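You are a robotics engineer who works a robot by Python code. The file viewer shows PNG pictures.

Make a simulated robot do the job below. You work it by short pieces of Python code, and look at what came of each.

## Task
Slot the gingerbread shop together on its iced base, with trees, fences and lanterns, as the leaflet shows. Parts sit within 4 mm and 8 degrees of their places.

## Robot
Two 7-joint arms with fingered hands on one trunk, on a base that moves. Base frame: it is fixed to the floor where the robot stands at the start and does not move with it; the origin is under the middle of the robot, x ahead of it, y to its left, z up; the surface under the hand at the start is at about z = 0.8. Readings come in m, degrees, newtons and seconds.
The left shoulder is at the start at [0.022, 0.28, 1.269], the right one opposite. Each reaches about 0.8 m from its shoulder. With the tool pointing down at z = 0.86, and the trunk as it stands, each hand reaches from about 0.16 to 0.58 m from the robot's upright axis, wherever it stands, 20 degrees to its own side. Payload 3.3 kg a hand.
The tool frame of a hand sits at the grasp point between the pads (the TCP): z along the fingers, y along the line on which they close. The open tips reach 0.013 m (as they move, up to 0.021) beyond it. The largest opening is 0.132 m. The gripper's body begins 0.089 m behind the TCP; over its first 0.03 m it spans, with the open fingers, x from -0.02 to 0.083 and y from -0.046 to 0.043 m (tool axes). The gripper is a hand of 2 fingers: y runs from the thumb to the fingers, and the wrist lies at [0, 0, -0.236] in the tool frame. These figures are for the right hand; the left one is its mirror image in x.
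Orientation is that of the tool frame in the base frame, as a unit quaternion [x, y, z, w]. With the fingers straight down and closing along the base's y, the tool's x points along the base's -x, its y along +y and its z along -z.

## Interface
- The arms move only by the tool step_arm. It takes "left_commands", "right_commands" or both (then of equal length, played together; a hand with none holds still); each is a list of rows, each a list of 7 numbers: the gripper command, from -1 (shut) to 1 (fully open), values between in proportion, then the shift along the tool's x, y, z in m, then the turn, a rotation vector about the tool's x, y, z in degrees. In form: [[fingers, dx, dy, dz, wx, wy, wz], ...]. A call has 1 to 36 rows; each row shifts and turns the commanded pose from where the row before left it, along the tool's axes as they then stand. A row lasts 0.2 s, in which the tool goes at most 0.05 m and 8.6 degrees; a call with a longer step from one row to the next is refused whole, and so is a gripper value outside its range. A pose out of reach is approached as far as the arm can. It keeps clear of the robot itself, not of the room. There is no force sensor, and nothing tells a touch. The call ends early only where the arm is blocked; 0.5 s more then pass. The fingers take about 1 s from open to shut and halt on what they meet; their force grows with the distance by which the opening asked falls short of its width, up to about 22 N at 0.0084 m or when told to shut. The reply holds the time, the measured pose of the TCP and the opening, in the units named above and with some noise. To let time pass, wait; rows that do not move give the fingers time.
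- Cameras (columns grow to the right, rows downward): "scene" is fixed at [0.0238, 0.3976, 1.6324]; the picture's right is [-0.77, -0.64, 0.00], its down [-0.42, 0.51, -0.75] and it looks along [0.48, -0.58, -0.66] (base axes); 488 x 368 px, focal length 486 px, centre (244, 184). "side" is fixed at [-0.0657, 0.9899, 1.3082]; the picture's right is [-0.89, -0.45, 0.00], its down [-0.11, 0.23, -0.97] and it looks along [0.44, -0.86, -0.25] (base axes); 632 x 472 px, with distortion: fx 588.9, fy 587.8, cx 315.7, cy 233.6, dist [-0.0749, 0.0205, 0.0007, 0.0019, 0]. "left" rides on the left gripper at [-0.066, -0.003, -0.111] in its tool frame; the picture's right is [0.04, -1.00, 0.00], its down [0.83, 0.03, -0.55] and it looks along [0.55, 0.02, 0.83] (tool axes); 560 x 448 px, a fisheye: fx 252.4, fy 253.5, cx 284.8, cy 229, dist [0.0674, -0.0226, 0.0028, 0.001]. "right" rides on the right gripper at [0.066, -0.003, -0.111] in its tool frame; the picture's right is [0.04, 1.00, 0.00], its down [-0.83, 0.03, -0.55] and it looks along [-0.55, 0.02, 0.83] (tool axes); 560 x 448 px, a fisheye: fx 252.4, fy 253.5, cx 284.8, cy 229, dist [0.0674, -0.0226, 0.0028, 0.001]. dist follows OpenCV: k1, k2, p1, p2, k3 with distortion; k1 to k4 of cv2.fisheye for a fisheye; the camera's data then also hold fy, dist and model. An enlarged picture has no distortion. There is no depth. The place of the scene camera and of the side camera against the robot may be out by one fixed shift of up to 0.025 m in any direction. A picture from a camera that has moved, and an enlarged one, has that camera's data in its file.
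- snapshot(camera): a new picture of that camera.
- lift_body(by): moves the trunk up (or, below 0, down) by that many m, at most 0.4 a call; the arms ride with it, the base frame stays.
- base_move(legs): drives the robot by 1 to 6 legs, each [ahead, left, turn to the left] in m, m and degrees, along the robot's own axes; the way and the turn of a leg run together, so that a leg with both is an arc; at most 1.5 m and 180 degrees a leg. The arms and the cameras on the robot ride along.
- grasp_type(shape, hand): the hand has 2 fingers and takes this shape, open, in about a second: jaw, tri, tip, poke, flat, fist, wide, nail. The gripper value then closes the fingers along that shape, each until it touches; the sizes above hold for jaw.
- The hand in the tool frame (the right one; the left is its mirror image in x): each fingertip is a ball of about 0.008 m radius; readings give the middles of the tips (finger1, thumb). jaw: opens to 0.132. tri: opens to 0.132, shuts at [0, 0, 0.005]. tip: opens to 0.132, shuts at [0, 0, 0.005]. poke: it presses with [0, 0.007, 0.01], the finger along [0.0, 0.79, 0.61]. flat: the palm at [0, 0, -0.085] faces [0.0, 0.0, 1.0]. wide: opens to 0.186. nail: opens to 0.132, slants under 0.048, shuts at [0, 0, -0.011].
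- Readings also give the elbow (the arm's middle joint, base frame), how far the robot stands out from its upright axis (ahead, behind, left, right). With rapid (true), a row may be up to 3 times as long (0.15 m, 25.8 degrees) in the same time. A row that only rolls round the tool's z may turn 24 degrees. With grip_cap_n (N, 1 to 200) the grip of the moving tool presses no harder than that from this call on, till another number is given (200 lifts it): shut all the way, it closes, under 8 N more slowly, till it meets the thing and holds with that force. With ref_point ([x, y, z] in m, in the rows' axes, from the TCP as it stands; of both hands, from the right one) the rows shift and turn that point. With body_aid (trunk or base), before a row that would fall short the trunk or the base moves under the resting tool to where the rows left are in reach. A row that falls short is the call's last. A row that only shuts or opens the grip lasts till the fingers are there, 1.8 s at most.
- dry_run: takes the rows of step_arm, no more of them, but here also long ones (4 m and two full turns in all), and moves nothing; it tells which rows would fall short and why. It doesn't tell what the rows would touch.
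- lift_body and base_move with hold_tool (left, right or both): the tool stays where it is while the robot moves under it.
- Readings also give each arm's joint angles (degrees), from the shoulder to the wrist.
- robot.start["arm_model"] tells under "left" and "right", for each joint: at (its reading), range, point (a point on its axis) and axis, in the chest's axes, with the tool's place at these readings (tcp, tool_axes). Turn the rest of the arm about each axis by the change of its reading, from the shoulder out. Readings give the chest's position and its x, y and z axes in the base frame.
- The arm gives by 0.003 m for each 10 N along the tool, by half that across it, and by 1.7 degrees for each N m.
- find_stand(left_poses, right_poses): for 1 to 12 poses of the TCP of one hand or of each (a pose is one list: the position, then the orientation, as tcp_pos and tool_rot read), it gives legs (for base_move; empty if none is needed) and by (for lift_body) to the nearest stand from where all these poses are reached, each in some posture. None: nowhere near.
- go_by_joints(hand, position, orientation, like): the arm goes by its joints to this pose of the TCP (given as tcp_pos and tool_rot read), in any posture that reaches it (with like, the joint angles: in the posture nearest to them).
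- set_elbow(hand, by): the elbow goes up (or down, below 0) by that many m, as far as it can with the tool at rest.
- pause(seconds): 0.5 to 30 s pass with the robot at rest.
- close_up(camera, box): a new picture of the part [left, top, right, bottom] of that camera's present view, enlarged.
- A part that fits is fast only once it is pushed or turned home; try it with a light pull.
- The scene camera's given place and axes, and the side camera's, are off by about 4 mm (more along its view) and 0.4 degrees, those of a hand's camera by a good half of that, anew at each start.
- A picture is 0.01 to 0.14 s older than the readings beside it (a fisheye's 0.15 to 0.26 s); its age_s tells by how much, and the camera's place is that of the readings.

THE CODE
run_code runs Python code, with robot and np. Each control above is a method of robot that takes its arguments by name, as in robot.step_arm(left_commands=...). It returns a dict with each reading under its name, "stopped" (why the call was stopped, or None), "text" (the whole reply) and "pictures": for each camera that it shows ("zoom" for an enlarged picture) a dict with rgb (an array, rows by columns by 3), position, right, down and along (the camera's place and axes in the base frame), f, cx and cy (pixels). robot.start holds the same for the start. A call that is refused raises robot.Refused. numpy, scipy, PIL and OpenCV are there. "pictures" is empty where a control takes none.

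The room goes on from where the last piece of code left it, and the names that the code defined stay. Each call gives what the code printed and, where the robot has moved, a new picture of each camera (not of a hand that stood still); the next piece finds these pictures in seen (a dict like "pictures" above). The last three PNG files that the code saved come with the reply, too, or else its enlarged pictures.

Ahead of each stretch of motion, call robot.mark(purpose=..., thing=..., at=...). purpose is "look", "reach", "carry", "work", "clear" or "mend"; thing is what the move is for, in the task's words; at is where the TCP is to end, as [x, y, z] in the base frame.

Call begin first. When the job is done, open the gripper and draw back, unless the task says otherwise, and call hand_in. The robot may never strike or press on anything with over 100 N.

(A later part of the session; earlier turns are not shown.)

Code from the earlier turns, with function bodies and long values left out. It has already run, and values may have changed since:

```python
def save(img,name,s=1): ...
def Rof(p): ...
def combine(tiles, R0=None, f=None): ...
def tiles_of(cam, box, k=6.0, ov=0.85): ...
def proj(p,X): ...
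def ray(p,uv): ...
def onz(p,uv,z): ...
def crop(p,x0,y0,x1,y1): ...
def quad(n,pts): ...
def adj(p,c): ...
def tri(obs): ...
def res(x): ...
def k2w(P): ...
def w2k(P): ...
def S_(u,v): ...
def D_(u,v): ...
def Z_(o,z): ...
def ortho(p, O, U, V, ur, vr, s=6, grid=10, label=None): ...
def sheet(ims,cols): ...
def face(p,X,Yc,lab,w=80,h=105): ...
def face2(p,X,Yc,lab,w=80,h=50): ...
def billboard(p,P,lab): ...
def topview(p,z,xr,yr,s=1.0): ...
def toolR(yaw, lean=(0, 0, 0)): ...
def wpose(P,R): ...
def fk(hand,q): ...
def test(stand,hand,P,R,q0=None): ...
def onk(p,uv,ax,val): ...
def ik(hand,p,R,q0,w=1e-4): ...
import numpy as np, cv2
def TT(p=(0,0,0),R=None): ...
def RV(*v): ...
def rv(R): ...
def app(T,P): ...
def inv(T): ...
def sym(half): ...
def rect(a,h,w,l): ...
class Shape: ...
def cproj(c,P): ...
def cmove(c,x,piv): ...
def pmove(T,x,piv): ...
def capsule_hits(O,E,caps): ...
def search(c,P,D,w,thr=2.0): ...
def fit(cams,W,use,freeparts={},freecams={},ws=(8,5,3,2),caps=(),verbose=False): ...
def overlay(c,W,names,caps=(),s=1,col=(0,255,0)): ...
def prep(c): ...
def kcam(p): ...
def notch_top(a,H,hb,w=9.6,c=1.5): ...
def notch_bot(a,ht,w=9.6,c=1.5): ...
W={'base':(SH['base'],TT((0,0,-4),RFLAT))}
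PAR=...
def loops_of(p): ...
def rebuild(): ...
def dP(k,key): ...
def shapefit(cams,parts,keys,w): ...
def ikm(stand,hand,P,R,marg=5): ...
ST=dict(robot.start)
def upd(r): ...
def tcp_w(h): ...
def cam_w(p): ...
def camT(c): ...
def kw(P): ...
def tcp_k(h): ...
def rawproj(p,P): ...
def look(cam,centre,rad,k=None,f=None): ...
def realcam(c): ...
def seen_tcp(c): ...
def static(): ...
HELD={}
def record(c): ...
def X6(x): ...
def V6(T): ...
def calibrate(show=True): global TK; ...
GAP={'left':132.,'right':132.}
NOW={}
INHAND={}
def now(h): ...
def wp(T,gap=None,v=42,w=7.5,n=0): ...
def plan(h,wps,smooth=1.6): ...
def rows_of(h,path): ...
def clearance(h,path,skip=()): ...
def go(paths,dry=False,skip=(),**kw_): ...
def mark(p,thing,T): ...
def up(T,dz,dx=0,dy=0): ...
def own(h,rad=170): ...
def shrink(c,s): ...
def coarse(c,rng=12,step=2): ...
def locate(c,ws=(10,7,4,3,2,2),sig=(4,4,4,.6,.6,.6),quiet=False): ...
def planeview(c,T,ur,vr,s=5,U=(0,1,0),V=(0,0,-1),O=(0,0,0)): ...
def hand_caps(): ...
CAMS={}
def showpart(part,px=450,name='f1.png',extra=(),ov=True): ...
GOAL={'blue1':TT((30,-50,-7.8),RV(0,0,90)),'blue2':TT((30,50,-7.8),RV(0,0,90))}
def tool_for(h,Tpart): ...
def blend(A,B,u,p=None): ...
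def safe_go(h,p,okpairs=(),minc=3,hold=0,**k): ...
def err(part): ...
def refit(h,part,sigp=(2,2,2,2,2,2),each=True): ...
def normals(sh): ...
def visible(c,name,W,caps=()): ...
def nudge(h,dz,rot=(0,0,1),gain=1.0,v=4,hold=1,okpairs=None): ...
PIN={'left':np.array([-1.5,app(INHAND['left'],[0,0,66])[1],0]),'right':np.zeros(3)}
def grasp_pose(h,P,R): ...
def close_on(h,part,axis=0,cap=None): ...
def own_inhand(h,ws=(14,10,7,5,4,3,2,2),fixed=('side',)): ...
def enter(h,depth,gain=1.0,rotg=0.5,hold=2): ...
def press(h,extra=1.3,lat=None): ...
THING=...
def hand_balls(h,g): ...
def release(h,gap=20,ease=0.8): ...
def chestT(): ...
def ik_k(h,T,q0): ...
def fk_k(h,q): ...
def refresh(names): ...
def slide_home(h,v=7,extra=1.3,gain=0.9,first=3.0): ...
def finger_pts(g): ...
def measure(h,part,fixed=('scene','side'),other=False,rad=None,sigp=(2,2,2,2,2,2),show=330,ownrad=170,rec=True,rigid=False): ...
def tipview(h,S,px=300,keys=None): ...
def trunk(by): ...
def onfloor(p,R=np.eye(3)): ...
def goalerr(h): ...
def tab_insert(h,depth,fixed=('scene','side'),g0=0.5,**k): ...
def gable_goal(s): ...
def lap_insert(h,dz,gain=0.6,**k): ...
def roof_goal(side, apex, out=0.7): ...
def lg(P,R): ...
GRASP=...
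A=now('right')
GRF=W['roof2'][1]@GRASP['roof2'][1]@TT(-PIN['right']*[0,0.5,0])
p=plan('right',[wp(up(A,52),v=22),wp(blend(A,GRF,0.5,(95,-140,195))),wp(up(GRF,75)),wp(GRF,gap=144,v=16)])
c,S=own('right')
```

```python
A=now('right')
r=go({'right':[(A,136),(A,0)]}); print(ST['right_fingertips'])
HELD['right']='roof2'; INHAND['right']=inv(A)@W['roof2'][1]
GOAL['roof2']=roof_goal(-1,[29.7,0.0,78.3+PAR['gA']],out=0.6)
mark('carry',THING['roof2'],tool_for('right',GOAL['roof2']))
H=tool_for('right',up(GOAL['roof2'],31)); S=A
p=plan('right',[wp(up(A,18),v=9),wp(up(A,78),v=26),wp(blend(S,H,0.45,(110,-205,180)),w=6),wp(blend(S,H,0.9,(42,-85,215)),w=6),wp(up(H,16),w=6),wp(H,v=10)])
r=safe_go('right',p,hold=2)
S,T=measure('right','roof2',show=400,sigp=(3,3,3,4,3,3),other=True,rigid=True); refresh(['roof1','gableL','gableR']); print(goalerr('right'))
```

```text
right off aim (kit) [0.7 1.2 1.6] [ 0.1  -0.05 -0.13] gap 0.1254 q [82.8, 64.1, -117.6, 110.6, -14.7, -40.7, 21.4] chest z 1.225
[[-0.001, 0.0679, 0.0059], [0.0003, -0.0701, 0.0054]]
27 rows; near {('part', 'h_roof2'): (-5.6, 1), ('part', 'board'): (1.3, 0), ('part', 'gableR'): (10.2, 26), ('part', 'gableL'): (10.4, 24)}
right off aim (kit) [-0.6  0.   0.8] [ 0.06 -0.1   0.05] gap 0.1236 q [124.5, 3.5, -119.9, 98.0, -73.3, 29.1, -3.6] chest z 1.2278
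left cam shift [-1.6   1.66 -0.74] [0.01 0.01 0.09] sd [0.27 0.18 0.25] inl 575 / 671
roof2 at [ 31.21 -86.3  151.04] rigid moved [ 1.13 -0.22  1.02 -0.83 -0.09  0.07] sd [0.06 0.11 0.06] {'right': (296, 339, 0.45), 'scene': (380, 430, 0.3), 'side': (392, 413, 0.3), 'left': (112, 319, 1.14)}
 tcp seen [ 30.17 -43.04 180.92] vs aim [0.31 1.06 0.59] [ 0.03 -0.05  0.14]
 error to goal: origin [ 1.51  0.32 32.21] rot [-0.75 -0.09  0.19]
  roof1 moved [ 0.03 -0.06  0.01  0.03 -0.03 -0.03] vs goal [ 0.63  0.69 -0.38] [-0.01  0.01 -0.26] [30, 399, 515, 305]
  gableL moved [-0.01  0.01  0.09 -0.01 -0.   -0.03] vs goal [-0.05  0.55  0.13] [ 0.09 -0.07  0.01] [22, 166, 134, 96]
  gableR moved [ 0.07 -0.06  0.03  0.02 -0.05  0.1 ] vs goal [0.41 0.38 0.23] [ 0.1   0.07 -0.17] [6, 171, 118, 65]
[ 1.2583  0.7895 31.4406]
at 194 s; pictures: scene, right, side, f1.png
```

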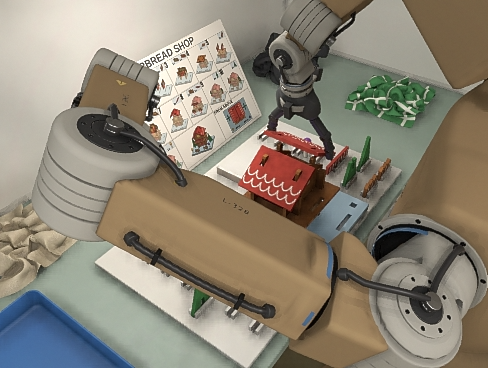

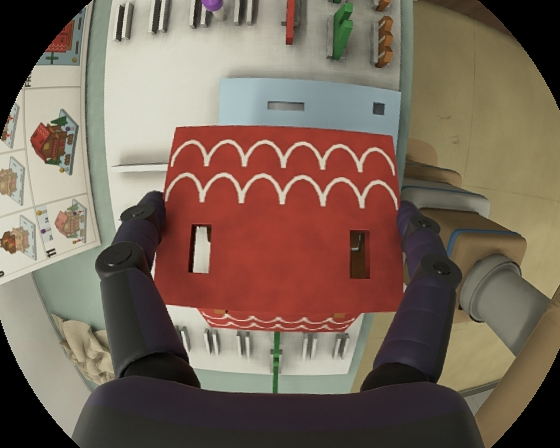

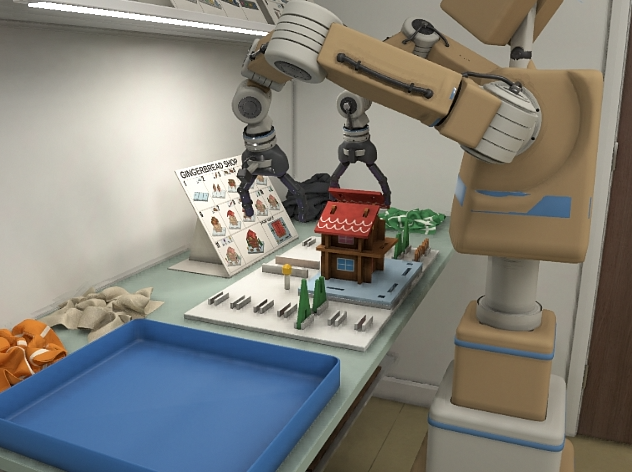

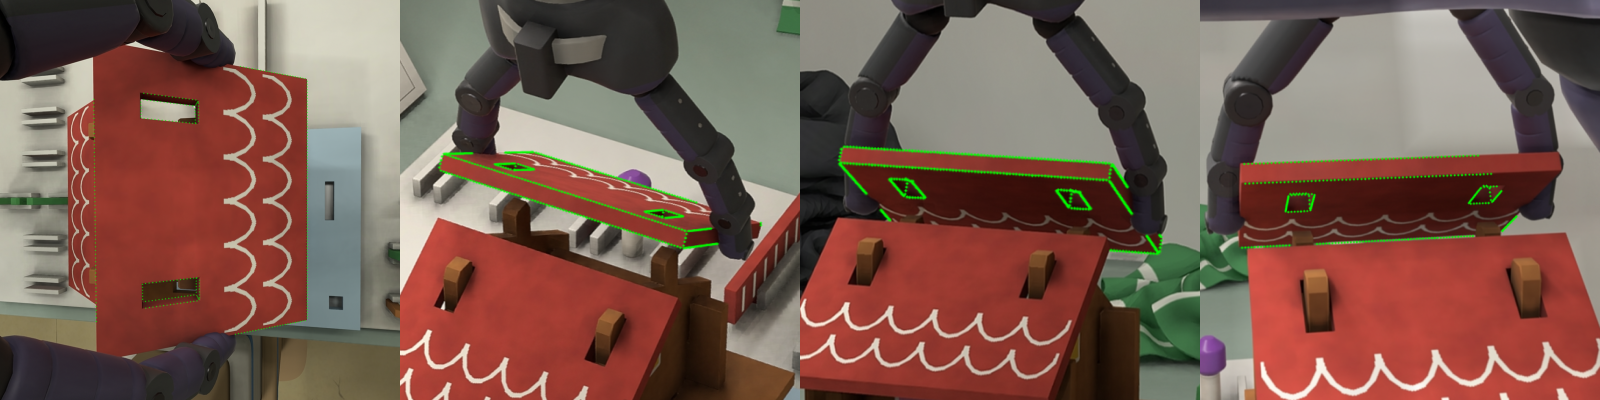

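```python
nudge('right',23.3,rot=(1,1,1),gain=0.75,v=4,hold=2)
S,T=measure('right','roof2',show=200,rigid=True); e=goalerr('right'); print(e)
if np.abs(e[:2]).max()<1.4:
    A=up(now('right'),0,-0.7*e[0],-0.7*e[1]); d=e[2]-15.5
    r=go({'right':[(A,0)]+[(up(A,-d*u),0) for u in(.1,.35,.7,1,1,1)]})
    S,T=measure('right','roof2',show=300,rigid=True); print(goalerr('right'))
```

```text
right off aim (kit) [ 0.2 -1.7  0.5] [0.13 0.03 0.11] gap 0.1236 q [124.1, 4.0, -120.9, 99.2, -71.2, 28.1, -2.5] chest z 1.2274
roof2 at [ 29.79 -86.83 142.15] rigid moved [-0.37  0.03  0.25  0.04  0.1   0.03] sd [0.07 0.13 0.08] {'right': (309, 349, 0.44), 'scene': (407, 435, 0.19), 'side': (388, 410, 0.27)}
 tcp seen [ 28.8  -43.93 172.62] vs aim [-0.38 -0.36 -0.01] [ 0.12 -0.08  0.01]
 error to goal: origin [ 0.09 -0.21 23.33] rot [-0.02 -0.04  0.11]
[-0.0428 -0.1945 23.3077]
right off aim (kit) [-1.  -1.3  0.7] [-0.08 -0.   -0.21] gap 0.1236 q [123.1, 3.9, -121.1, 99.4, -70.8, 27.0, -1.9] chest z 1.2274
roof2 at [ 29.07 -86.05 134.78] rigid moved [-0.52  0.49  0.52  0.    0.    0.  ] sd [0.08 0.14 0.09] {'right': (311, 341, 0.46), 'scene': (401, 431, 0.19), 'side': (322, 348, 0.25)}
 tcp seen [ 28.1  -43.13 165.24] vs aim [-0.73  0.66  0.43] [-0.04 -0.01 -0.05]
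 error to goal: origin [-0.63  0.57 15.96] rot [-0.06 -0.08  0.07]
[-0.7509  0.6014 15.898 ]
at 197 s; pictures: scene, right, side, f1.png
```

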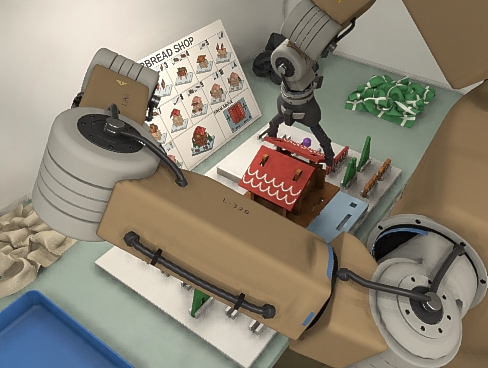

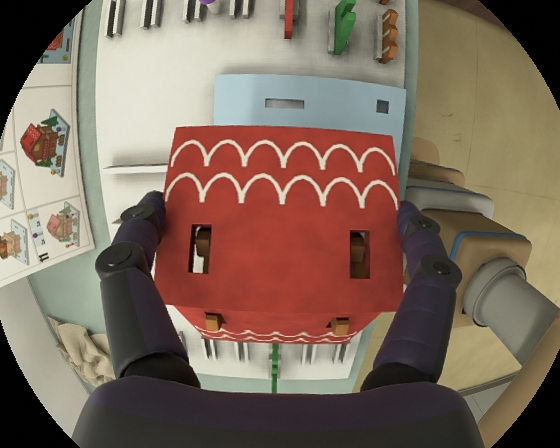

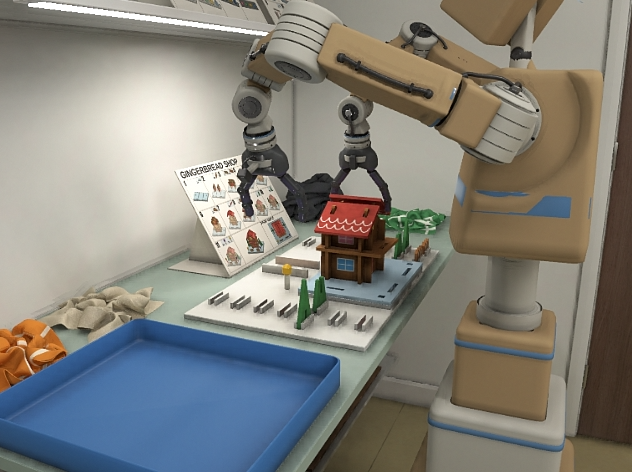

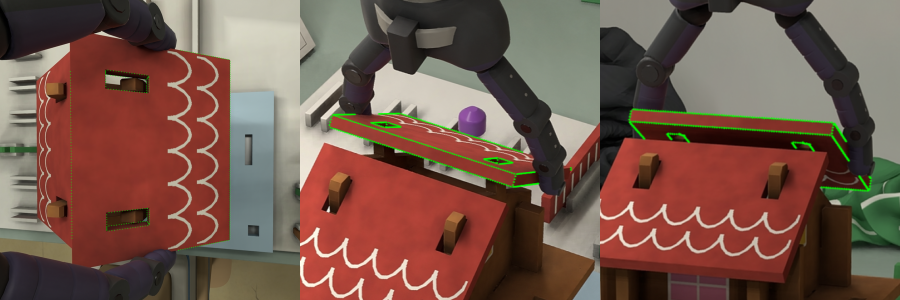

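```python
r=slide_home('right',v=3.5,first=2,extra=1.0,gain=0.8)
S,T=measure('right','roof2',show=400,rigid=True); print(goalerr('right')); refresh(['roof1','gableL'])
```

```text
right off aim (kit) [-0.2 -0.6  1. ] [ 0.04 -0.08 -0.16] gap 0.1234 q [120.8, 3.7, -121.9, 99.1, -70.0, 24.8, -1.4] chest z 1.2275
roof2 at [ 30.83 -86.92 118.78] rigid moved [ 0.36  1.29  0.92  0.25 -0.06  0.05] sd [0.1  0.2  0.14] {'right': (257, 284, 0.39), 'scene': (271, 287, 0.28), 'side': (157, 163, 0.16)}
 tcp seen [ 29.31 -44.08 148.97] vs aim [ 0.61 -0.47  0.63] [-0.03 -0.05 -0.02]
 error to goal: origin [ 1.13 -0.3  -0.04] rot [ 0.18 -0.18  0.08]
[ 0.9296 -0.4173  0.1446]
  roof1 moved [-0.12 -0.26 -0.09 -0.15 -0.04  0.02] vs goal [ 0.5   0.37 -0.58] [-0.17 -0.03 -0.24] [187, 507, 514]
  gableL moved [ 0.15 -0.21 -0.15  0.06 -0.09  0.08] vs goal [ 0.18  0.39 -0.02] [ 0.15 -0.16  0.09] [54, 105, 133]
at 199 s; pictures: scene, right, side, f1.png
```

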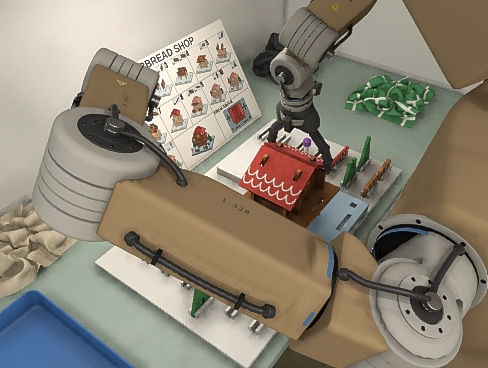

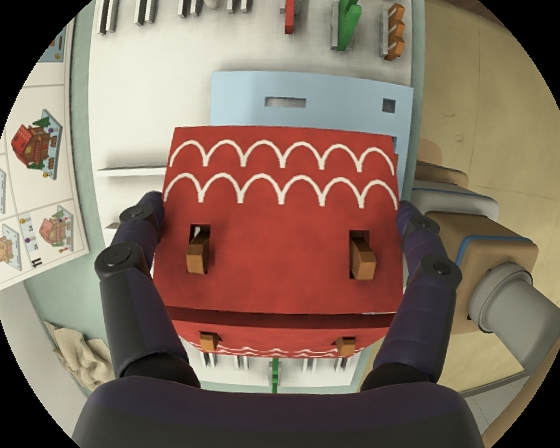

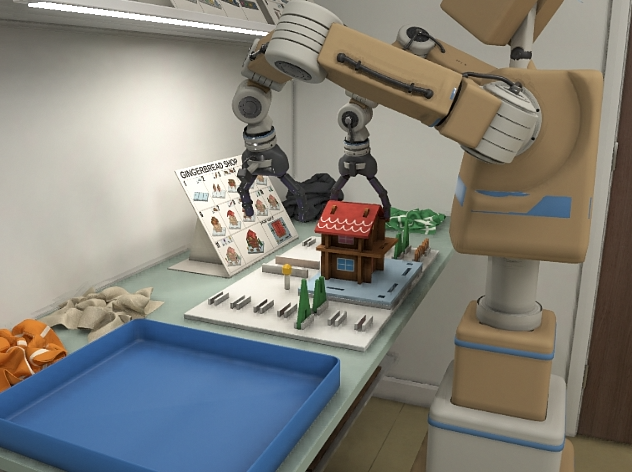

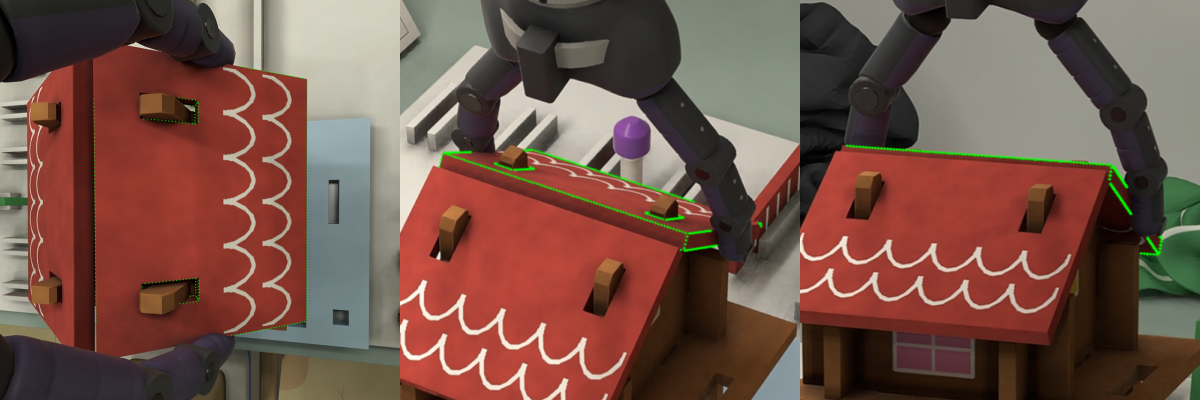

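```python
A=now('right'); HELD.pop('right'); mark('clear',THING['roof2'],up(A,45))
r=go({'right':[(up(A,0.5),130),(up(A,0.5),146)]}); NOW['right']=up(A,-0.2)
A=now('right')
GOAL['rail']=onfloor((-75,0,-7.0))
g=lg((0,0,22.5),RV(0,-16,0)@toolR(0))@TT(-PIN['right']*[0,0.5,0]); GRL=W['rail'][1]@g; HR=GOAL['rail']@g
p=plan('right',[wp(up(A,52),v=22),wp(blend(A,GRL,0.55,(40,-175,175)),gap=132),wp(up(GRL,55,0,0),gap=126),wp(GRL,gap=124,v=16)])
chain=[(up(GRL,40),110),(up(GRL,100,-10,40),110),(up(HR,20,-18,-130),110),(up(HR,20,-18,0),110),(up(HR,12),110),(HR,110)]
print(robot.dry_run(right_commands=rows_of('right',p+chain))['text'],len(p))
mark('reach',THING['rail'],GRL)
r=safe_go('right',p,hold=2)
c,S=own('right'); NOW['right']=S
print([np.round(app(inv(W['rail'][1])@S,np.array(t)*1000),1) for t in ST['right_fingertips']])
CAMS.clear(); CAMS['right']=c; CAMS['scene']=look('scene',S[:3,3],100)
save(tipview('right',S,200),'f1.png')
```

```text
right off aim (kit) [ 1.  -0.5 -0.6] [-0.01  0.05 -0.15] gap 0.1456 q [120.8, 3.6, -122.0, 98.9, -69.9, 24.9, -1.6] chest z 1.2274
right hand would fall short: row 23, 24 (row 23: joint 3, 4 at its end (1 is at the shoulder); short by 0.037 m and 0.0 degrees; another posture of the arm reaches the last pose; with body_aid the robot looks for a place from which the rows are in reach)
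right fingertips at the last pose, as now bent (base frame): [[0.375, -0.181, 0.925], [0.386, -0.343, 0.925]] 20
22 rows; near {('hand', 'roof2'): (6.7, 0), ('hand', 'rail'): (5.0, 21)}
right off aim (kit) [-0.1 -0.5  0. ] [-0.09  0.29 -0.09] gap 0.1262 q [94.6, 59.7, -121.9, 113.2, -52.4, -20.9, 47.9] chest z 1.2347
right cam shift [-0.44 -0.63  0.43] [0.08 0.18 0.16] sd [0.03 0.05 0.03] inl 441 / 807
EH [-1.19  0.21 -3.26 -0.12  0.09 -0.22] [ 0.56  0.32  4.14  0.12  0.06 -0.11] TK [-2.04 -2.25 -0.95  0.04 -0.01 -0.08] last res [-0.45  0.07 -0.49  0.15  0.16 -0.04]
seen tcp [  28.17 -251.74    9.61] vs aim [-0.57 -1.94 -0.4 ] [0.11 0.52 0.03]
[array([-0.4, 68.1, 20.8]), array([ -1.1, -71.9,  21.8])]
at 206 s; pictures: scene, right, side, f1.png
```

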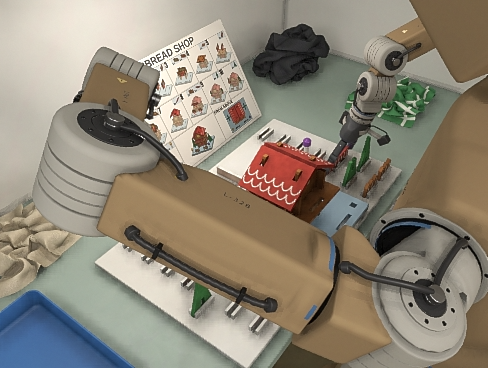

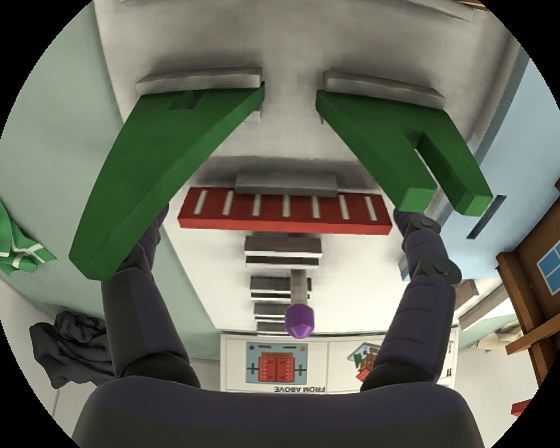

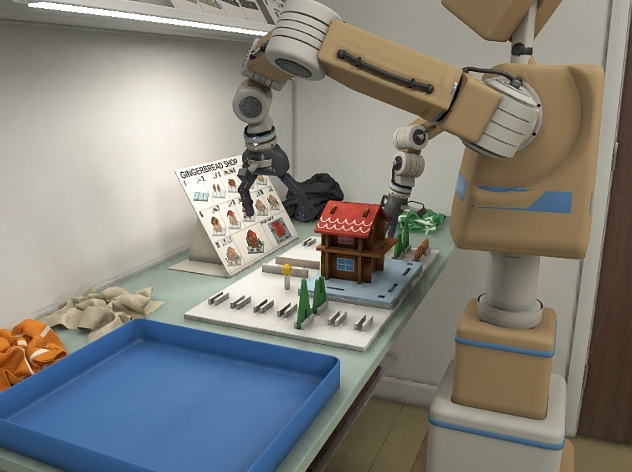

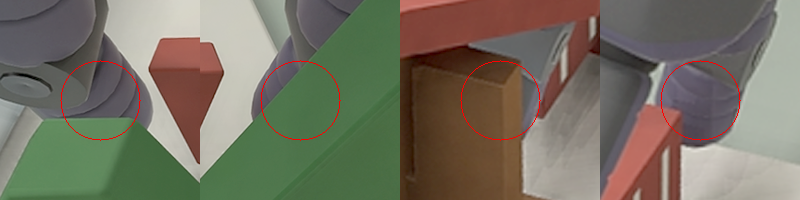

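```python
A=up(now('right'),0.5,0.7,1.6)
r=go({'right':[(A,118),(A,0)]}); print(ST['right_fingertips'])
HELD['right']='rail'; INHAND['right']=inv(A)@W['rail'][1]
S,T=measure('right','rail',show=200,fixed=('scene',),sigp=(1.5,1.5,1.5,2,4,2)); print(np.round(rv(T[:3,:3]),2))
H=tool_for('right',up(GOAL['rail'],12.5))
def tl(P,lean): return TT(P,RV(0,-lean,0)@toolR(0))
p=plan('right',[wp(up(S,18),v=10),wp(up(S,60),v=28),wp(tl((5,-240,118),6)),wp(tl((-66,-180,124),-2)),wp(tl((-66,-70,122),2)),wp(up(H,16,-8,0),v=30),wp(H,v=10)])
mark('carry',THING['rail'],tool_for('right',GOAL['rail']))
r=safe_go('right',p,hold=2)
S,T=measure('right','rail',show=400,other=True,sigp=(3,3,3,3,4,3)); refresh(['floor']); GOAL['rail']=onfloor((-75,0,-7.0)); err('rail')
```

```text
right off aim (kit) [0.3 1.2 0.9] [-0.18 -0.22 -0.23] gap 0.1085 q [94.8, 59.5, -121.7, 113.2, -52.7, -20.8, 48.3] chest z 1.2346
[[-0.0004, 0.0608, 0.0055], [-0.0003, -0.0628, 0.0049]]
right cam shift [ 0.2   1.78 -0.14] [-0.01  0.03  0.02] sd [0.04 0.05 0.03] inl 293 / 608
rail at [  30.16 -250.43  -17.52]  moved [-0.41 -1.6  -1.42  0.38  0.03  0.27] sd [0.11 0.15 0.16] {'right': (137, 190, 0.51), 'scene': (60, 62, 0.1)}
 tcp seen [  29.49 -248.9    11.32] vs aim [0.61 1.25 1.21] [-0.11 -0.09 -0.17]
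[0.22 0.35 0.14]
18 rows; near {('part', 'h_rail'): (-5.1, 1), ('part', 'board'): (1.5, 0), ('hand', 'pink2'): (7.4, 15), ('hand', 'roof2'): (8.4, 15), ('hand', 'pink1'): (6.3, 17), ('hand', 'roof1'): (7.3, 17), ('part', 'floor'): (5.5, 17), ('part', 'pink2'): (9.1, 15), ('part', 'pink1'): (9.2, 15)}
right off aim (kit) [-1.6  0.2 -0.2] [-0.32 -0.12 -0.16] gap 0.1039 q [112.9, 4.0, -112.6, 133.4, -69.8, -10.1, 126.2] chest z 1.2349
right cam shift [ 0.52  3.48 -0.64] [ 0.02 -0.15  0.03] sd [0.05 0.03 0.03] inl 1578 / 2283
left cam shift [-1.08  2.43 -0.85] [-0.09 -0.15  0.18] sd [0.29 0.19 0.22] inl 1060 / 1247
rail at [-45.83   0.58  82.95]  moved [-0.55 -0.09  0.31 -0.61 -0.11 -0.33] sd [0.08 0.14 0.1 ] {'right': (19, 219, 2.6), 'scene': (71, 77, 0.11), 'side': (137, 139, 0.12), 'left': (4, 4, 0.41)}
 tcp seen [-46.28   2.54 111.46] vs aim [ 0.05  1.56 -0.97] [-0.14 -0.23 -0.01]
 error to goal: origin [-0.35  1.25 11.85] rot [-0.74 -0.35 -0.35]
  floor moved [ 0.05 -0.08 -0.04  0.06 -0.1   0.06] vs goal [ 0.17 -0.21 -0.04] [ 0.14 -0.04  0.04] [214, 270, 468, 188]
 error to goal: origin [-0.41  1.4  11.85] rot [-0.74 -0.35 -0.41]
at 211 s; pictures: scene, right, side, f1.png
```

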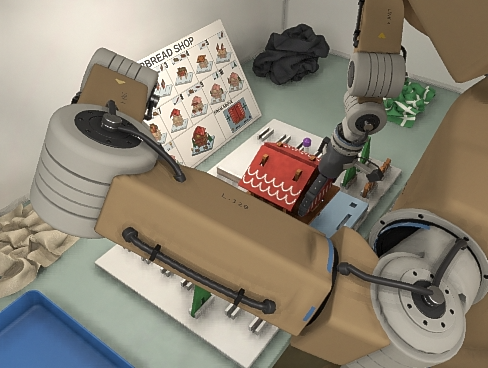

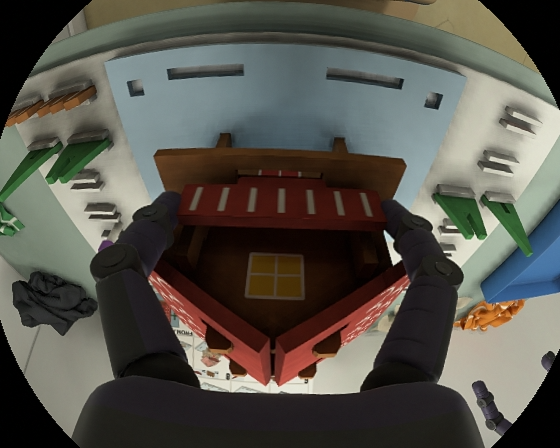

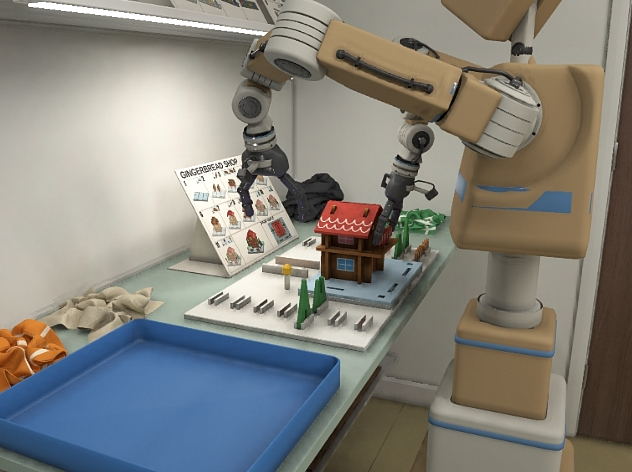

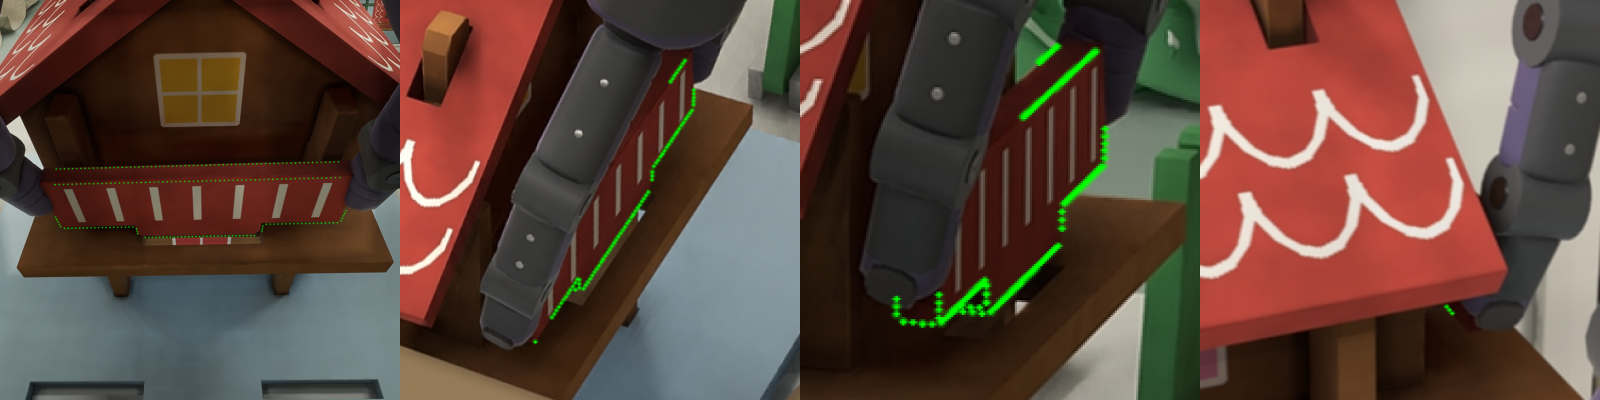

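```python
print(tab_insert('right',7.0,g0=0.6)); refresh(['floor','roof1','roof2'])
```

```text
right off aim (kit) [-1.  -1.4 -0.2] [-0.03  0.32 -0.01] gap 0.1039 q [112.2, 4.9, -113.0, 133.4, -69.3, -10.9, 124.8] chest z 1.2349
right cam shift [-2.26  1.77  0.53] [-0.27 -0.21 -0.12] sd [0.05 0.03 0.03] inl 1525 / 2157
rail at [-46.21  -0.78  79.58]  moved [ 0.71  0.41 -0.17  0.3  -0.05  0.28] sd [0.07 0.12 0.1 ] {'right': (183, 219, 0.25), 'scene': (89, 93, 0.09), 'side': (140, 145, 0.11)}
 tcp seen [-47.31   0.6  108.27] vs aim [-1.32 -0.97 -0.06] [-0.08  0.05  0.03]
 error to goal: origin [-0.78  0.04  8.48] rot [-0.25 -0.23  0.15]
right off aim (kit) [ 0.4  1.3 -1.1] [0.04 0.27 0.03] gap 0.1039 q [111.4, 4.7, -113.5, 132.8, -69.3, -11.7, 124.5] chest z 1.2349
right cam shift [0.14 0.81 0.31] [0.08 0.01 0.04] sd [0.05 0.03 0.03] inl 1366 / 1858
rail at [-45.53  -1.08  74.76]  moved [ 0.13  0.06  0.07 -0.07 -0.19 -0.09] sd [0.09 0.13 0.13] {'right': (163, 188, 0.64), 'scene': (48, 57, 0.13), 'side': (98, 101, 0.3)}
 tcp seen [-46.67   0.17 103.39] vs aim [ 0.05 -0.4  -0.6 ] [0.18 0.28 0.24]
 error to goal: origin [-0.1  -0.25  3.66] rot [-0.13 -0.14  0.22]
right off aim (kit) [-0.8  1.5 -0.2] [-0.03 -0.02 -0.2 ] gap 0.1039 q [110.7, 4.5, -113.9, 132.4, -69.2, -12.5, 124.3] chest z 1.2349
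right cam shift [-0.76  0.64 -1.4 ] [-0.05  0.01  0.11] sd [0.07 0.03 0.04] inl 1258 / 1657
rail at [-45.23   0.02  71.47]  moved [-0.18  0.1   0.47 -0.02 -0.23 -0.18] sd [0.13 0.16 0.17] {'right': (121, 182, 0.7), 'scene': (17, 24, 0.49), 'side': (81, 84, 0.18)}
 tcp seen [-46.31   1.17  99.62] vs aim [0.25 0.86 1.19] [ 0.02 -0.11 -0.01]
 error to goal: origin [0.19 0.84 0.37] rot [-0.16 -0.48  0.09]
True
  floor moved [-0.03  0.08 -0.01 -0.01  0.03  0.01] vs goal [ 0.14 -0.13 -0.05] [ 0.13 -0.02  0.04] [179, 262, 438]
  roof1 moved [-0.02  0.31  0.21  0.05 -0.01  0.03] vs goal [ 0.47  0.69 -0.33] [-0.12 -0.04 -0.21] [78, 363, 376]
  roof2 moved [ 0.   -0.28 -0.2  -0.    0.15 -0.23] vs goal [ 0.89 -0.58 -0.24] [ 0.18 -0.03 -0.15] [37, 249, 113]
at 214 s; pictures: scene, right, side, f1.png
```

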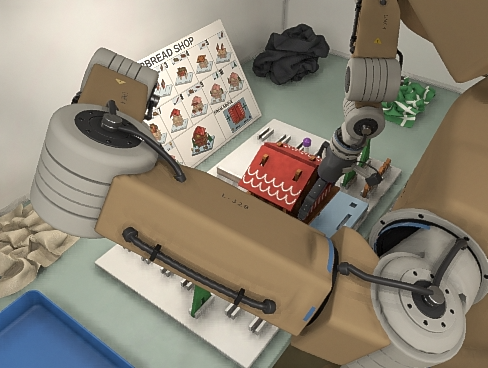

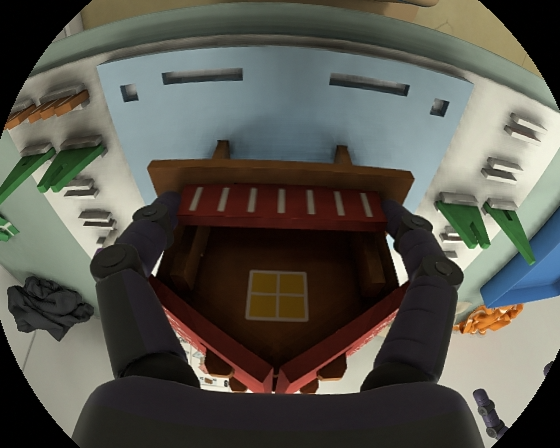

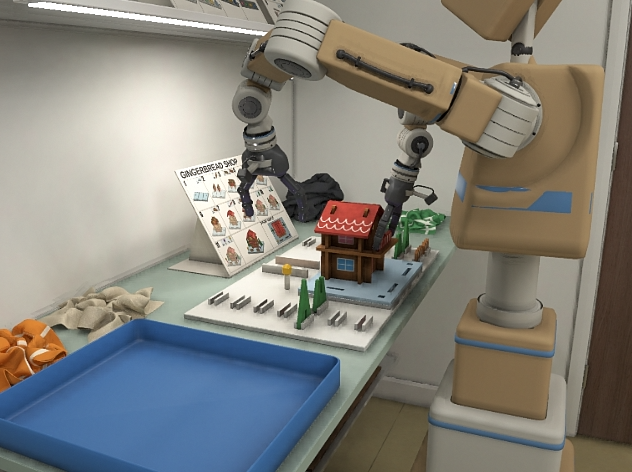

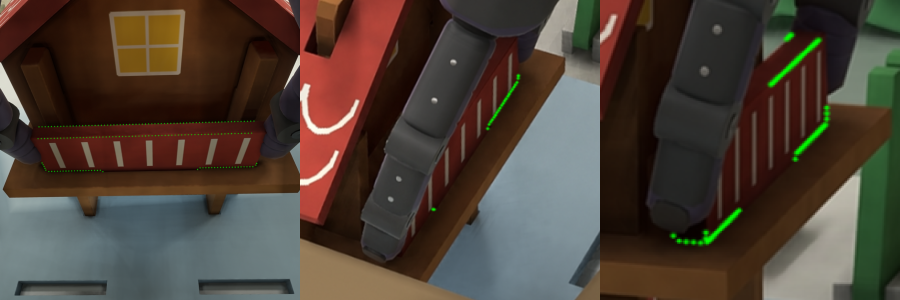

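```python
bak=(dict(HELD),dict(NOW),dict(GAP),dict(INHAND),dict(W),ST['right_finger_gap'])
A=now('right'); HELD.pop('right'); GAP['right']=124
def fgrasp(a,lean): return lg((0,a,27.5),toolR(90,(lean,0,0)))@TT(-PIN['right'])
def static_clear(h,T,g,held=None):
    sv=(NOW.get(h),GAP[h]); NOW[h]=T; GAP[h]=g; o=clearance(h,[(T,g)]); NOW[h],GAP[h]=sv; return {k[1]:v[0] for k,v in o.items()}
for n,a,l in(('fence1',20,-12),('fence1',20,-16),('fence2',20,-12),('fence2',20,-16),('fence1',-20,14),('fence1',-20,20),('fence2',-20,14)):
    g=fgrasp(a,l); Gl=TT((-88,62*np.sign(a),-7.6)); print(n,a,l,'pick',static_clear('right',W[n][1]@g,18),'put',static_clear('right',Gl@g,18),'hover',static_clear('right',up(Gl@g,12),8))
for l in(-12,-16):
    g=fgrasp(20,l); GP=W['fence1'][1]@g; HP=GOAL['fence1']@g
    p=plan('right',[wp(up(A,14,-22),v=14),wp(blend(A,GP,0.15,(-75,-70,112)),gap=100),wp(blend(A,GP,0.8,(-80,-180,80)),gap=30),wp(up(GP,36),gap=18),wp(GP,v=14)])
    chain=[(up(GP,30),0),(up(GP,30,-25,40),0),(up(HP,22,-32,-160),0),(up(HP,22,-32,-80),0),(up(HP,22,-30,0),0),(up(HP,13),0),(HP,0)]
    print(l,clearance('right',p),len(p),robot.dry_run(right_commands=rows_of('right',p+chain))['text'])
HELD.update(bak[0]); NOW.update(bak[1]); GAP.update(bak[2])
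```

```text
fence1 20 -12 pick {'fence1': 4.1, 'h_fence1': 7.5, 'treeAR': 7.6} put {'base': 11.4, 'floor': 8.6} hover {'floor': 6.1}
fence1 20 -16 pick {'fence1': 4.1, 'h_fence1': 7.4, 'treeAR': 9.6} put {'base': 11.3, 'floor': 11.7} hover {'floor': 8.6}
fence2 20 -12 pick {'fence2': 4.1, 'h_fence2': 7.4, 'treeBR': 11.4} put {'base': 11.4, 'floor': 8.6} hover {'floor': 6.1}
fence2 20 -16 pick {'fence2': 4.1, 'h_fence2': 7.4} put {'base': 11.3, 'floor': 11.7} hover {'floor': 8.6}
fence1 -20 14 pick {'fence1': 4.1, 'h_fence1': 7.7, 'treeAR': 7.4} put {'base': 11.8, 'floor': 6.7} hover {'floor': 3.8}
fence1 -20 20 pick {'fence1': 4.1, 'h_fence1': 7.8, 'treeAR': 10.1} put {'base': 11.9, 'floor': 11.4} hover {'floor': 7.5}
fence2 -20 14 pick {'fence2': 4.1, 'h_fence2': 7.7, 'treeBR': 10.7} put {'base': 11.8, 'floor': 6.7} hover {'floor': 3.8}
-12 {('hand', 'pink1'): (11.8, 0), ('hand', 'rail'): (4.5, 0), ('hand', 'roof1'): (11.7, 0), ('hand', 'roof2'): (11.9, 0), ('hand', 'floor'): (9.6, 0), ('hand', 'fence1'): (4.1, 17), ('hand', 'treeAR'): (7.6, 18), ('hand', 'h_fence1'): (7.5, 18)} 19 right hand would fall short: row 5, 24, 25, 26 (row 5: joint 3, 4 at its end (1 is at the shoulder); short by 0.009 m and 2.0 degrees; the last pose is in reach with the trunk moved by -0.2 m; with body_aid the robot looks for a place from which the rows are in reach)
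right fingertips at the last pose, as now bent (base frame): [[0.274, -0.186, 0.845], [0.394, -0.178, 0.846]]
-16 {('hand', 'pink1'): (11.8, 0), ('hand', 'rail'): (4.5, 0), ('hand', 'roof1'): (11.7, 0), ('hand', 'roof2'): (11.9, 0), ('hand', 'floor'): (9.6, 0), ('hand', 'fence1'): (4.1, 17), ('hand', 'treeAR'): (9.6, 18), ('hand', 'h_fence1'): (7.4, 18)} 19 right hand would fall short: row 24, 25, 26 (row 24: the arm would meet the robot's body; short by 0.048 m and 0.0 degrees; the last pose is in reach with the trunk moved by -0.25 m; with body_aid the robot looks for a place from which the rows are in reach)
right fingertips at the last pose, as now bent (base frame): [[0.275, -0.186, 0.845], [0.394, -0.178, 0.847]]
at 214 s; pictures: scene, side
```

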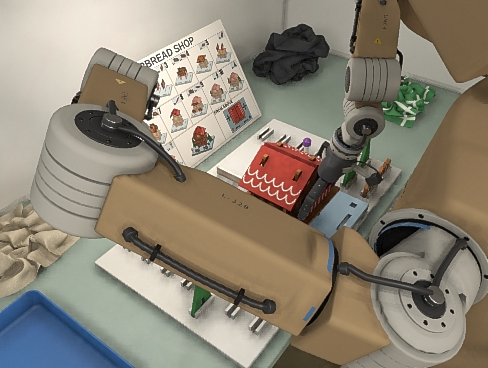

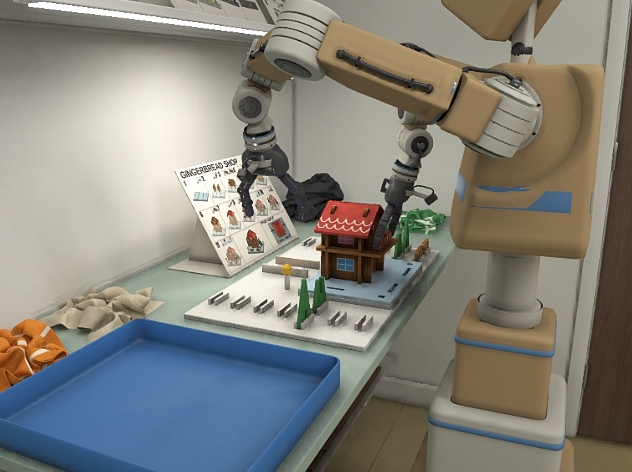

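```python
A=now('right'); HELD.pop('right'); mark('clear',THING['rail'],up(A,14,-22))
r=go({'right':[(up(A,0.6),108),(up(A,0.6),124)]}); NOW['right']=up(A,-0.4); A=now('right')
g=fgrasp(-20,18); GP=W['fence2'][1]@g; HP=GOAL['fence2']@g
p=plan('right',[wp(up(A,22,-18),v=14),wp(tl((-66,-75,124),1),gap=110),wp(TT((-70,-190,95),toolR(25,(5,0,0))),gap=60),wp(up(GP,40),gap=19),wp(GP,v=14)])
chain=[(up(GP,30),0),(up(HP,26,-5,-70),0),(up(HP,13),0),(HP,0)]
print(robot.dry_run(right_commands=rows_of('right',p+chain))['text'],len(p))
mark('reach',THING['fence2'],GP)
r=safe_go('right',p,hold=2)
c,S=own('right'); NOW['right']=S
print([np.round(app(inv(W['fence2'][1])@S,np.array(t)*1000),1) for t in ST['right_fingertips']])
save(overlay(c,W,static(),hand_caps()),'f1.png',0.3)
```

```text
right off aim (kit) [-1.1  0.7 -2.4] [-0.17  0.1  -0.2 ] gap 0.1256 q [110.7, 4.4, -114.0, 132.4, -69.2, -12.5, 124.3] chest z 1.2349
every row is in reach
right fingertips at the last pose, as now bent (base frame): [[0.274, -0.35, 0.847], [0.415, -0.341, 0.848]] 21
23 rows; near {('hand', 'pink1'): (11.5, 0), ('hand', 'rail'): (4.5, 0), ('hand', 'roof1'): (11.2, 0), ('hand', 'roof2'): (11.4, 0), ('hand', 'floor'): (9.7, 0), ('hand', 'treeBR'): (7.5, 14), ('hand', 'fence2'): (4.6, 19), ('hand', 'h_fence2'): (8.0, 22)}
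right off aim (kit) [-0.5 -1.2  0.5] [ 0.01 -0.14 -0.54] gap 0.0191 q [104.3, 82.3, -130.1, 105.7, -56.8, 11.5, -67.9] chest z 1.2336
right cam shift [ 1.17 -2.22  0.88] [0.02 0.12 0.06] sd [0.06 0.08 0.09] inl 779 / 1001
EH [-1.26  0.53 -3.67 -0.11  0.08 -0.2 ] [ 0.94  0.44  3.59  0.09  0.05 -0.1 ] TK [-1.73 -1.91 -1.51  0.02 -0.02 -0.07] last res [-0.74 -0.59 -2.01 -0.03  0.1   0.06]
seen tcp [ -83.4  -313.34   14.87] vs aim [-0.8  -2.64  0.09] [-0.   -0.09 -0.42]
[array([-18.7, -22. ,  27.9]), array([ 16.5, -22.1,  27.6])]
at 221 s; pictures: scene, right, side, f1.png
```

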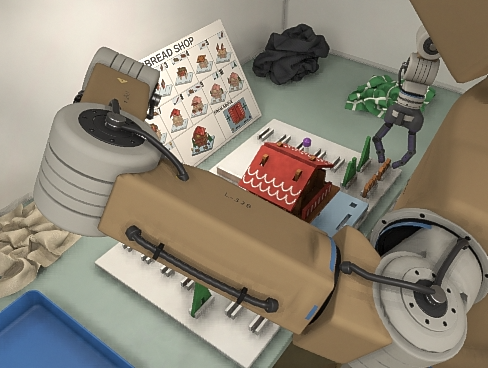

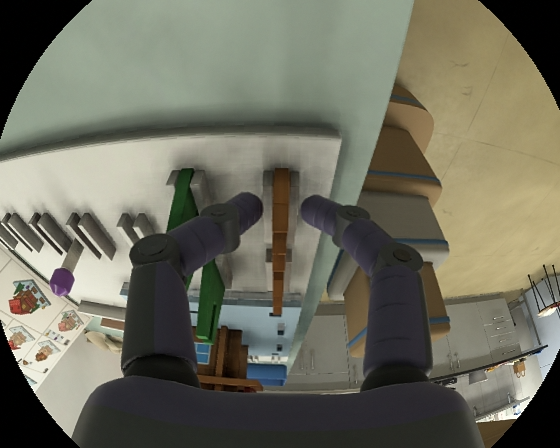

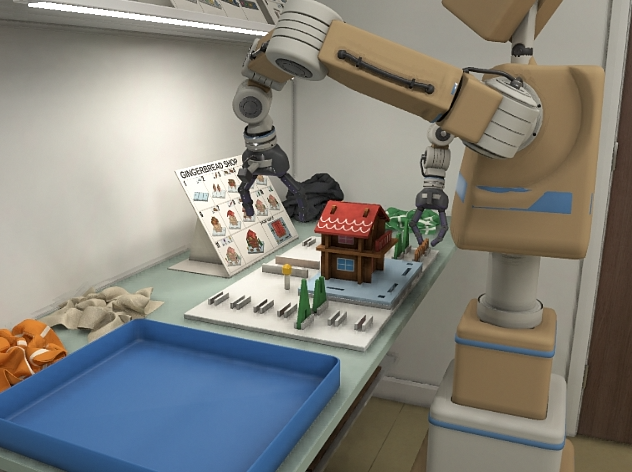

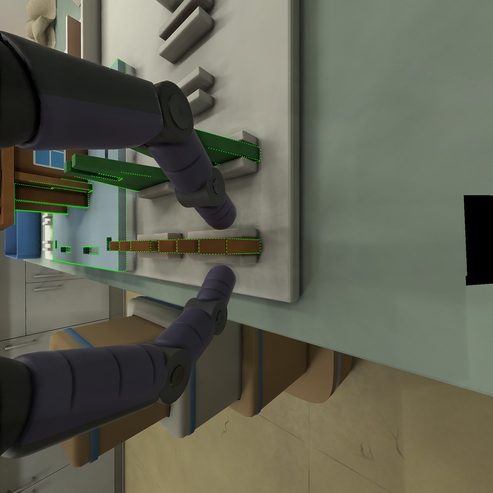

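```python
A=up(S,0,0.7,1.8)
r=go({'right':[(A,13),(A,0)]}); HELD['right']='fence2'; INHAND['right']=inv(A)@W['fence2'][1]
S,T=measure('right','fence2',show=200,rad=70,sigp=(1.5,1.5,1,2,3,2)); print(np.round(rv(T[:3,:3]),2))
H=tool_for('right',up(GOAL['fence2'],12.8))
p=plan('right',[wp(up(S,16),v=10),wp(up(S,52,-4),v=25),wp(blend(S,H,0.6,(-90,-165,66))),wp(up(H,12,0,-14)),wp(H,v=10)])
mark('carry',THING['fence2'],tool_for('right',GOAL['fence2']))
r=safe_go('right',p,hold=2)
S,T=measure('right','fence2',show=350,rad=80,sigp=(3,3,3,3,3,3))
```

```text
right off aim (kit) [-0.6  3.2  0.3] [ 0.01 -0.05 -0.08] gap 0.0017 q [104.1, 82.1, -130.0, 105.9, -56.6, 11.3, -67.4] chest z 1.2336
right cam shift [ 0.79 -1.42 -0.05] [ 0.03  0.04 -0.04] sd [0.08 0.11 0.12] inl 628 / 837
fence2 at [ -81.9  -289.62  -17.7 ]  moved [ 0.18 -0.65  0.23 -0.06 -1.1   0.2 ] sd [0.05 0.12 0.06] {'right': (77, 95, 0.42), 'scene': (104, 105, 0.27), 'side': (80, 82, 0.23)}
 tcp seen [ -82.96 -310.47   14.67] vs aim [-0.26  1.07 -0.2 ] [-0.02  0.01  0.01]
[ 0.1  -0.77  0.28]
14 rows; near {('hand', 'h_fence2'): (8.4, 0), ('part', 'h_fence2'): (-4.9, 1), ('part', 'board'): (1.3, 0), ('part', 'fence1'): (11.4, 6), ('hand', 'floor'): (6.8, 11), ('part', 'base'): (5.3, 13)}
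right off aim (kit) [ 0.5  0.7 -0. ] [-0.03 -0.16  0.15] gap 0.0037 q [93.2, 50.1, -116.7, 132.4, -52.1, -10.7, -14.5] chest z 1.2346
right cam shift [ 1.7  -0.26 -1.1 ] [0.07 0.08 0.09] sd [0.07 0.05 0.09] inl 554 / 988
fence2 at [-87.77 -62.97   6.14]  moved [ 0.2  -1.33  1.37 -1.38 -1.29 -0.9 ] sd [0.04 0.13 0.06] {'right': (95, 115, 0.27), 'scene': (118, 130, 0.45), 'side': (143, 159, 0.37)}
 tcp seen [-89.03 -82.06  37.1 ] vs aim [-0.31  0.73 -0.51] [ 0.19 -0.02  0.29]
 error to goal: origin [ 0.23 -0.97 13.74] rot [-1.2  -1.3  -0.63]
at 225 s; pictures: scene, right, side, f1.png
```

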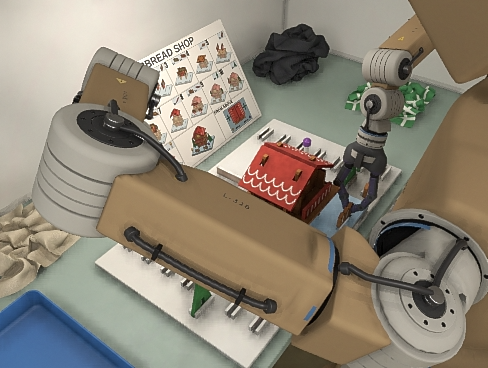

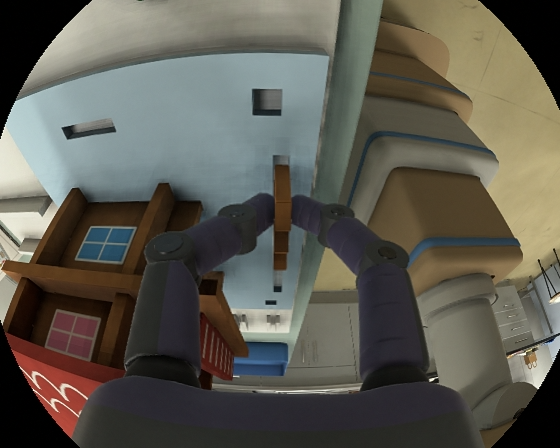

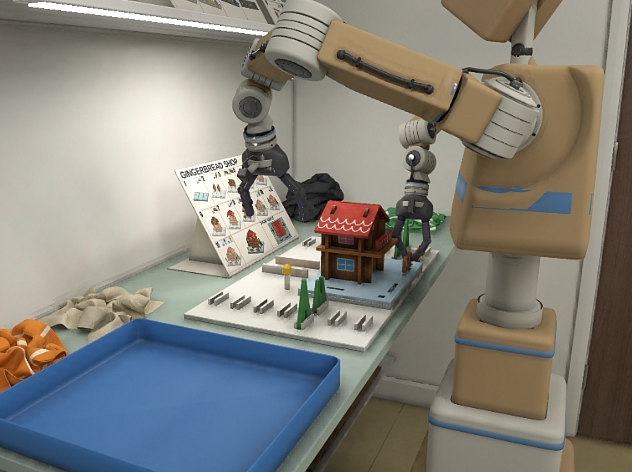

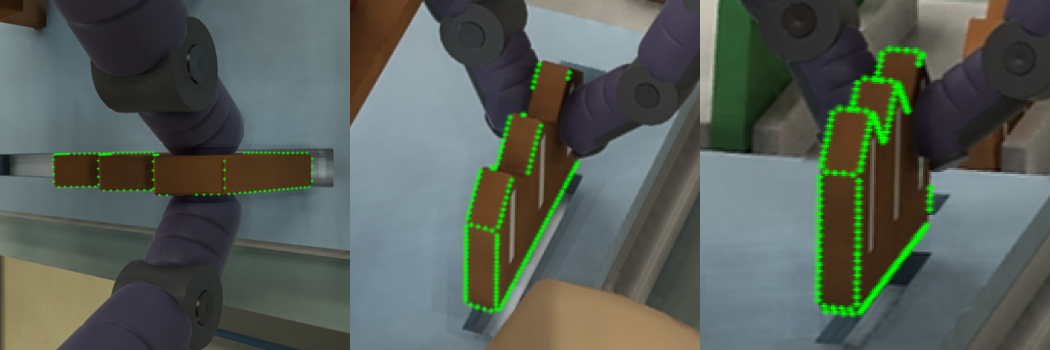

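```python
def tab_insert(h,depth,fixed=('scene','side'),g0=0.6,rotg=1.3,**k):
    part=HELD[h]
    nudge(h,depth+1.8,rot=(rotg,)*3,gain=g0,hold=2); S,T=measure(h,part,fixed=fixed,show=200,**k)
    e=goalerr(h)
    if np.abs(e[:2]).max()>1.5: print('still off',e); return False
    enter(h,e[2]-depth+2.8,gain=0.75); S,T=measure(h,part,fixed=fixed,show=200,**k)
    e=goalerr(h)
    if e[2]>depth-1.2: print('not in',e); return False
    press(h); S,T=measure(h,part,fixed=fixed,show=300,**k)
    return abs(goalerr(h)[2])<0.8
print(tab_insert('right',7.6,rad=80))
```

```text
right off aim (kit) [-0.9 -0.6  0.7] [-0.18  0.24  0.17] gap 0.0037 q [92.3, 50.4, -116.7, 130.5, -51.2, -8.8, -16.8] chest z 1.2346
right cam shift [ 2.35  0.32 -4.08] [ 0.44 -0.06  0.35] sd [0.09 0.06 0.09] inl 356 / 819
fence2 at [-87.58 -63.32   1.24]  moved [-0.28 -1.91  1.08 -0.38 -0.13  0.81] sd [0.04 0.11 0.07] {'right': (67, 110, 0.61), 'scene': (104, 146, 0.42), 'side': (116, 163, 0.55)}
 tcp seen [-87.7  -81.07  30.7 ] vs aim [ 0.75  0.92 -1.76] [0.36 0.11 0.4 ]
 error to goal: origin [ 0.42 -1.32  8.84] rot [-0.28 -0.3   1.06]
right off aim (kit) [-1.  -1.2  3.6] [-0.47  0.15 -0.35] gap 0.0037 q [91.7, 50.4, -116.7, 130.2, -50.9, -9.3, -16.8] chest z 1.2346
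right cam shift [ 0.67 -1.18 -0.43] [-0.1   0.37  0.11] sd [0.07 0.05 0.08] inl 477 / 830
fence2 at [-88.55 -61.76   0.29]  moved [ 0.05  2.16 -0.88  0.49  0.09 -0.68] sd [0.04 0.11 0.06] {'right': (66, 116, 0.82), 'scene': (114, 153, 0.55), 'side': (143, 169, 0.42)}
 tcp seen [-88.75 -81.57  30.8 ] vs aim [-0.57 -1.49  4.14] [-0.52  0.32 -0.21]
 error to goal: origin [-0.55  0.24  7.89] rot [-0.31  0.13 -0.35]
not in [-0.5464  0.2446  7.8881]
False
at 227 s; pictures: scene, right, side, f1.png
```

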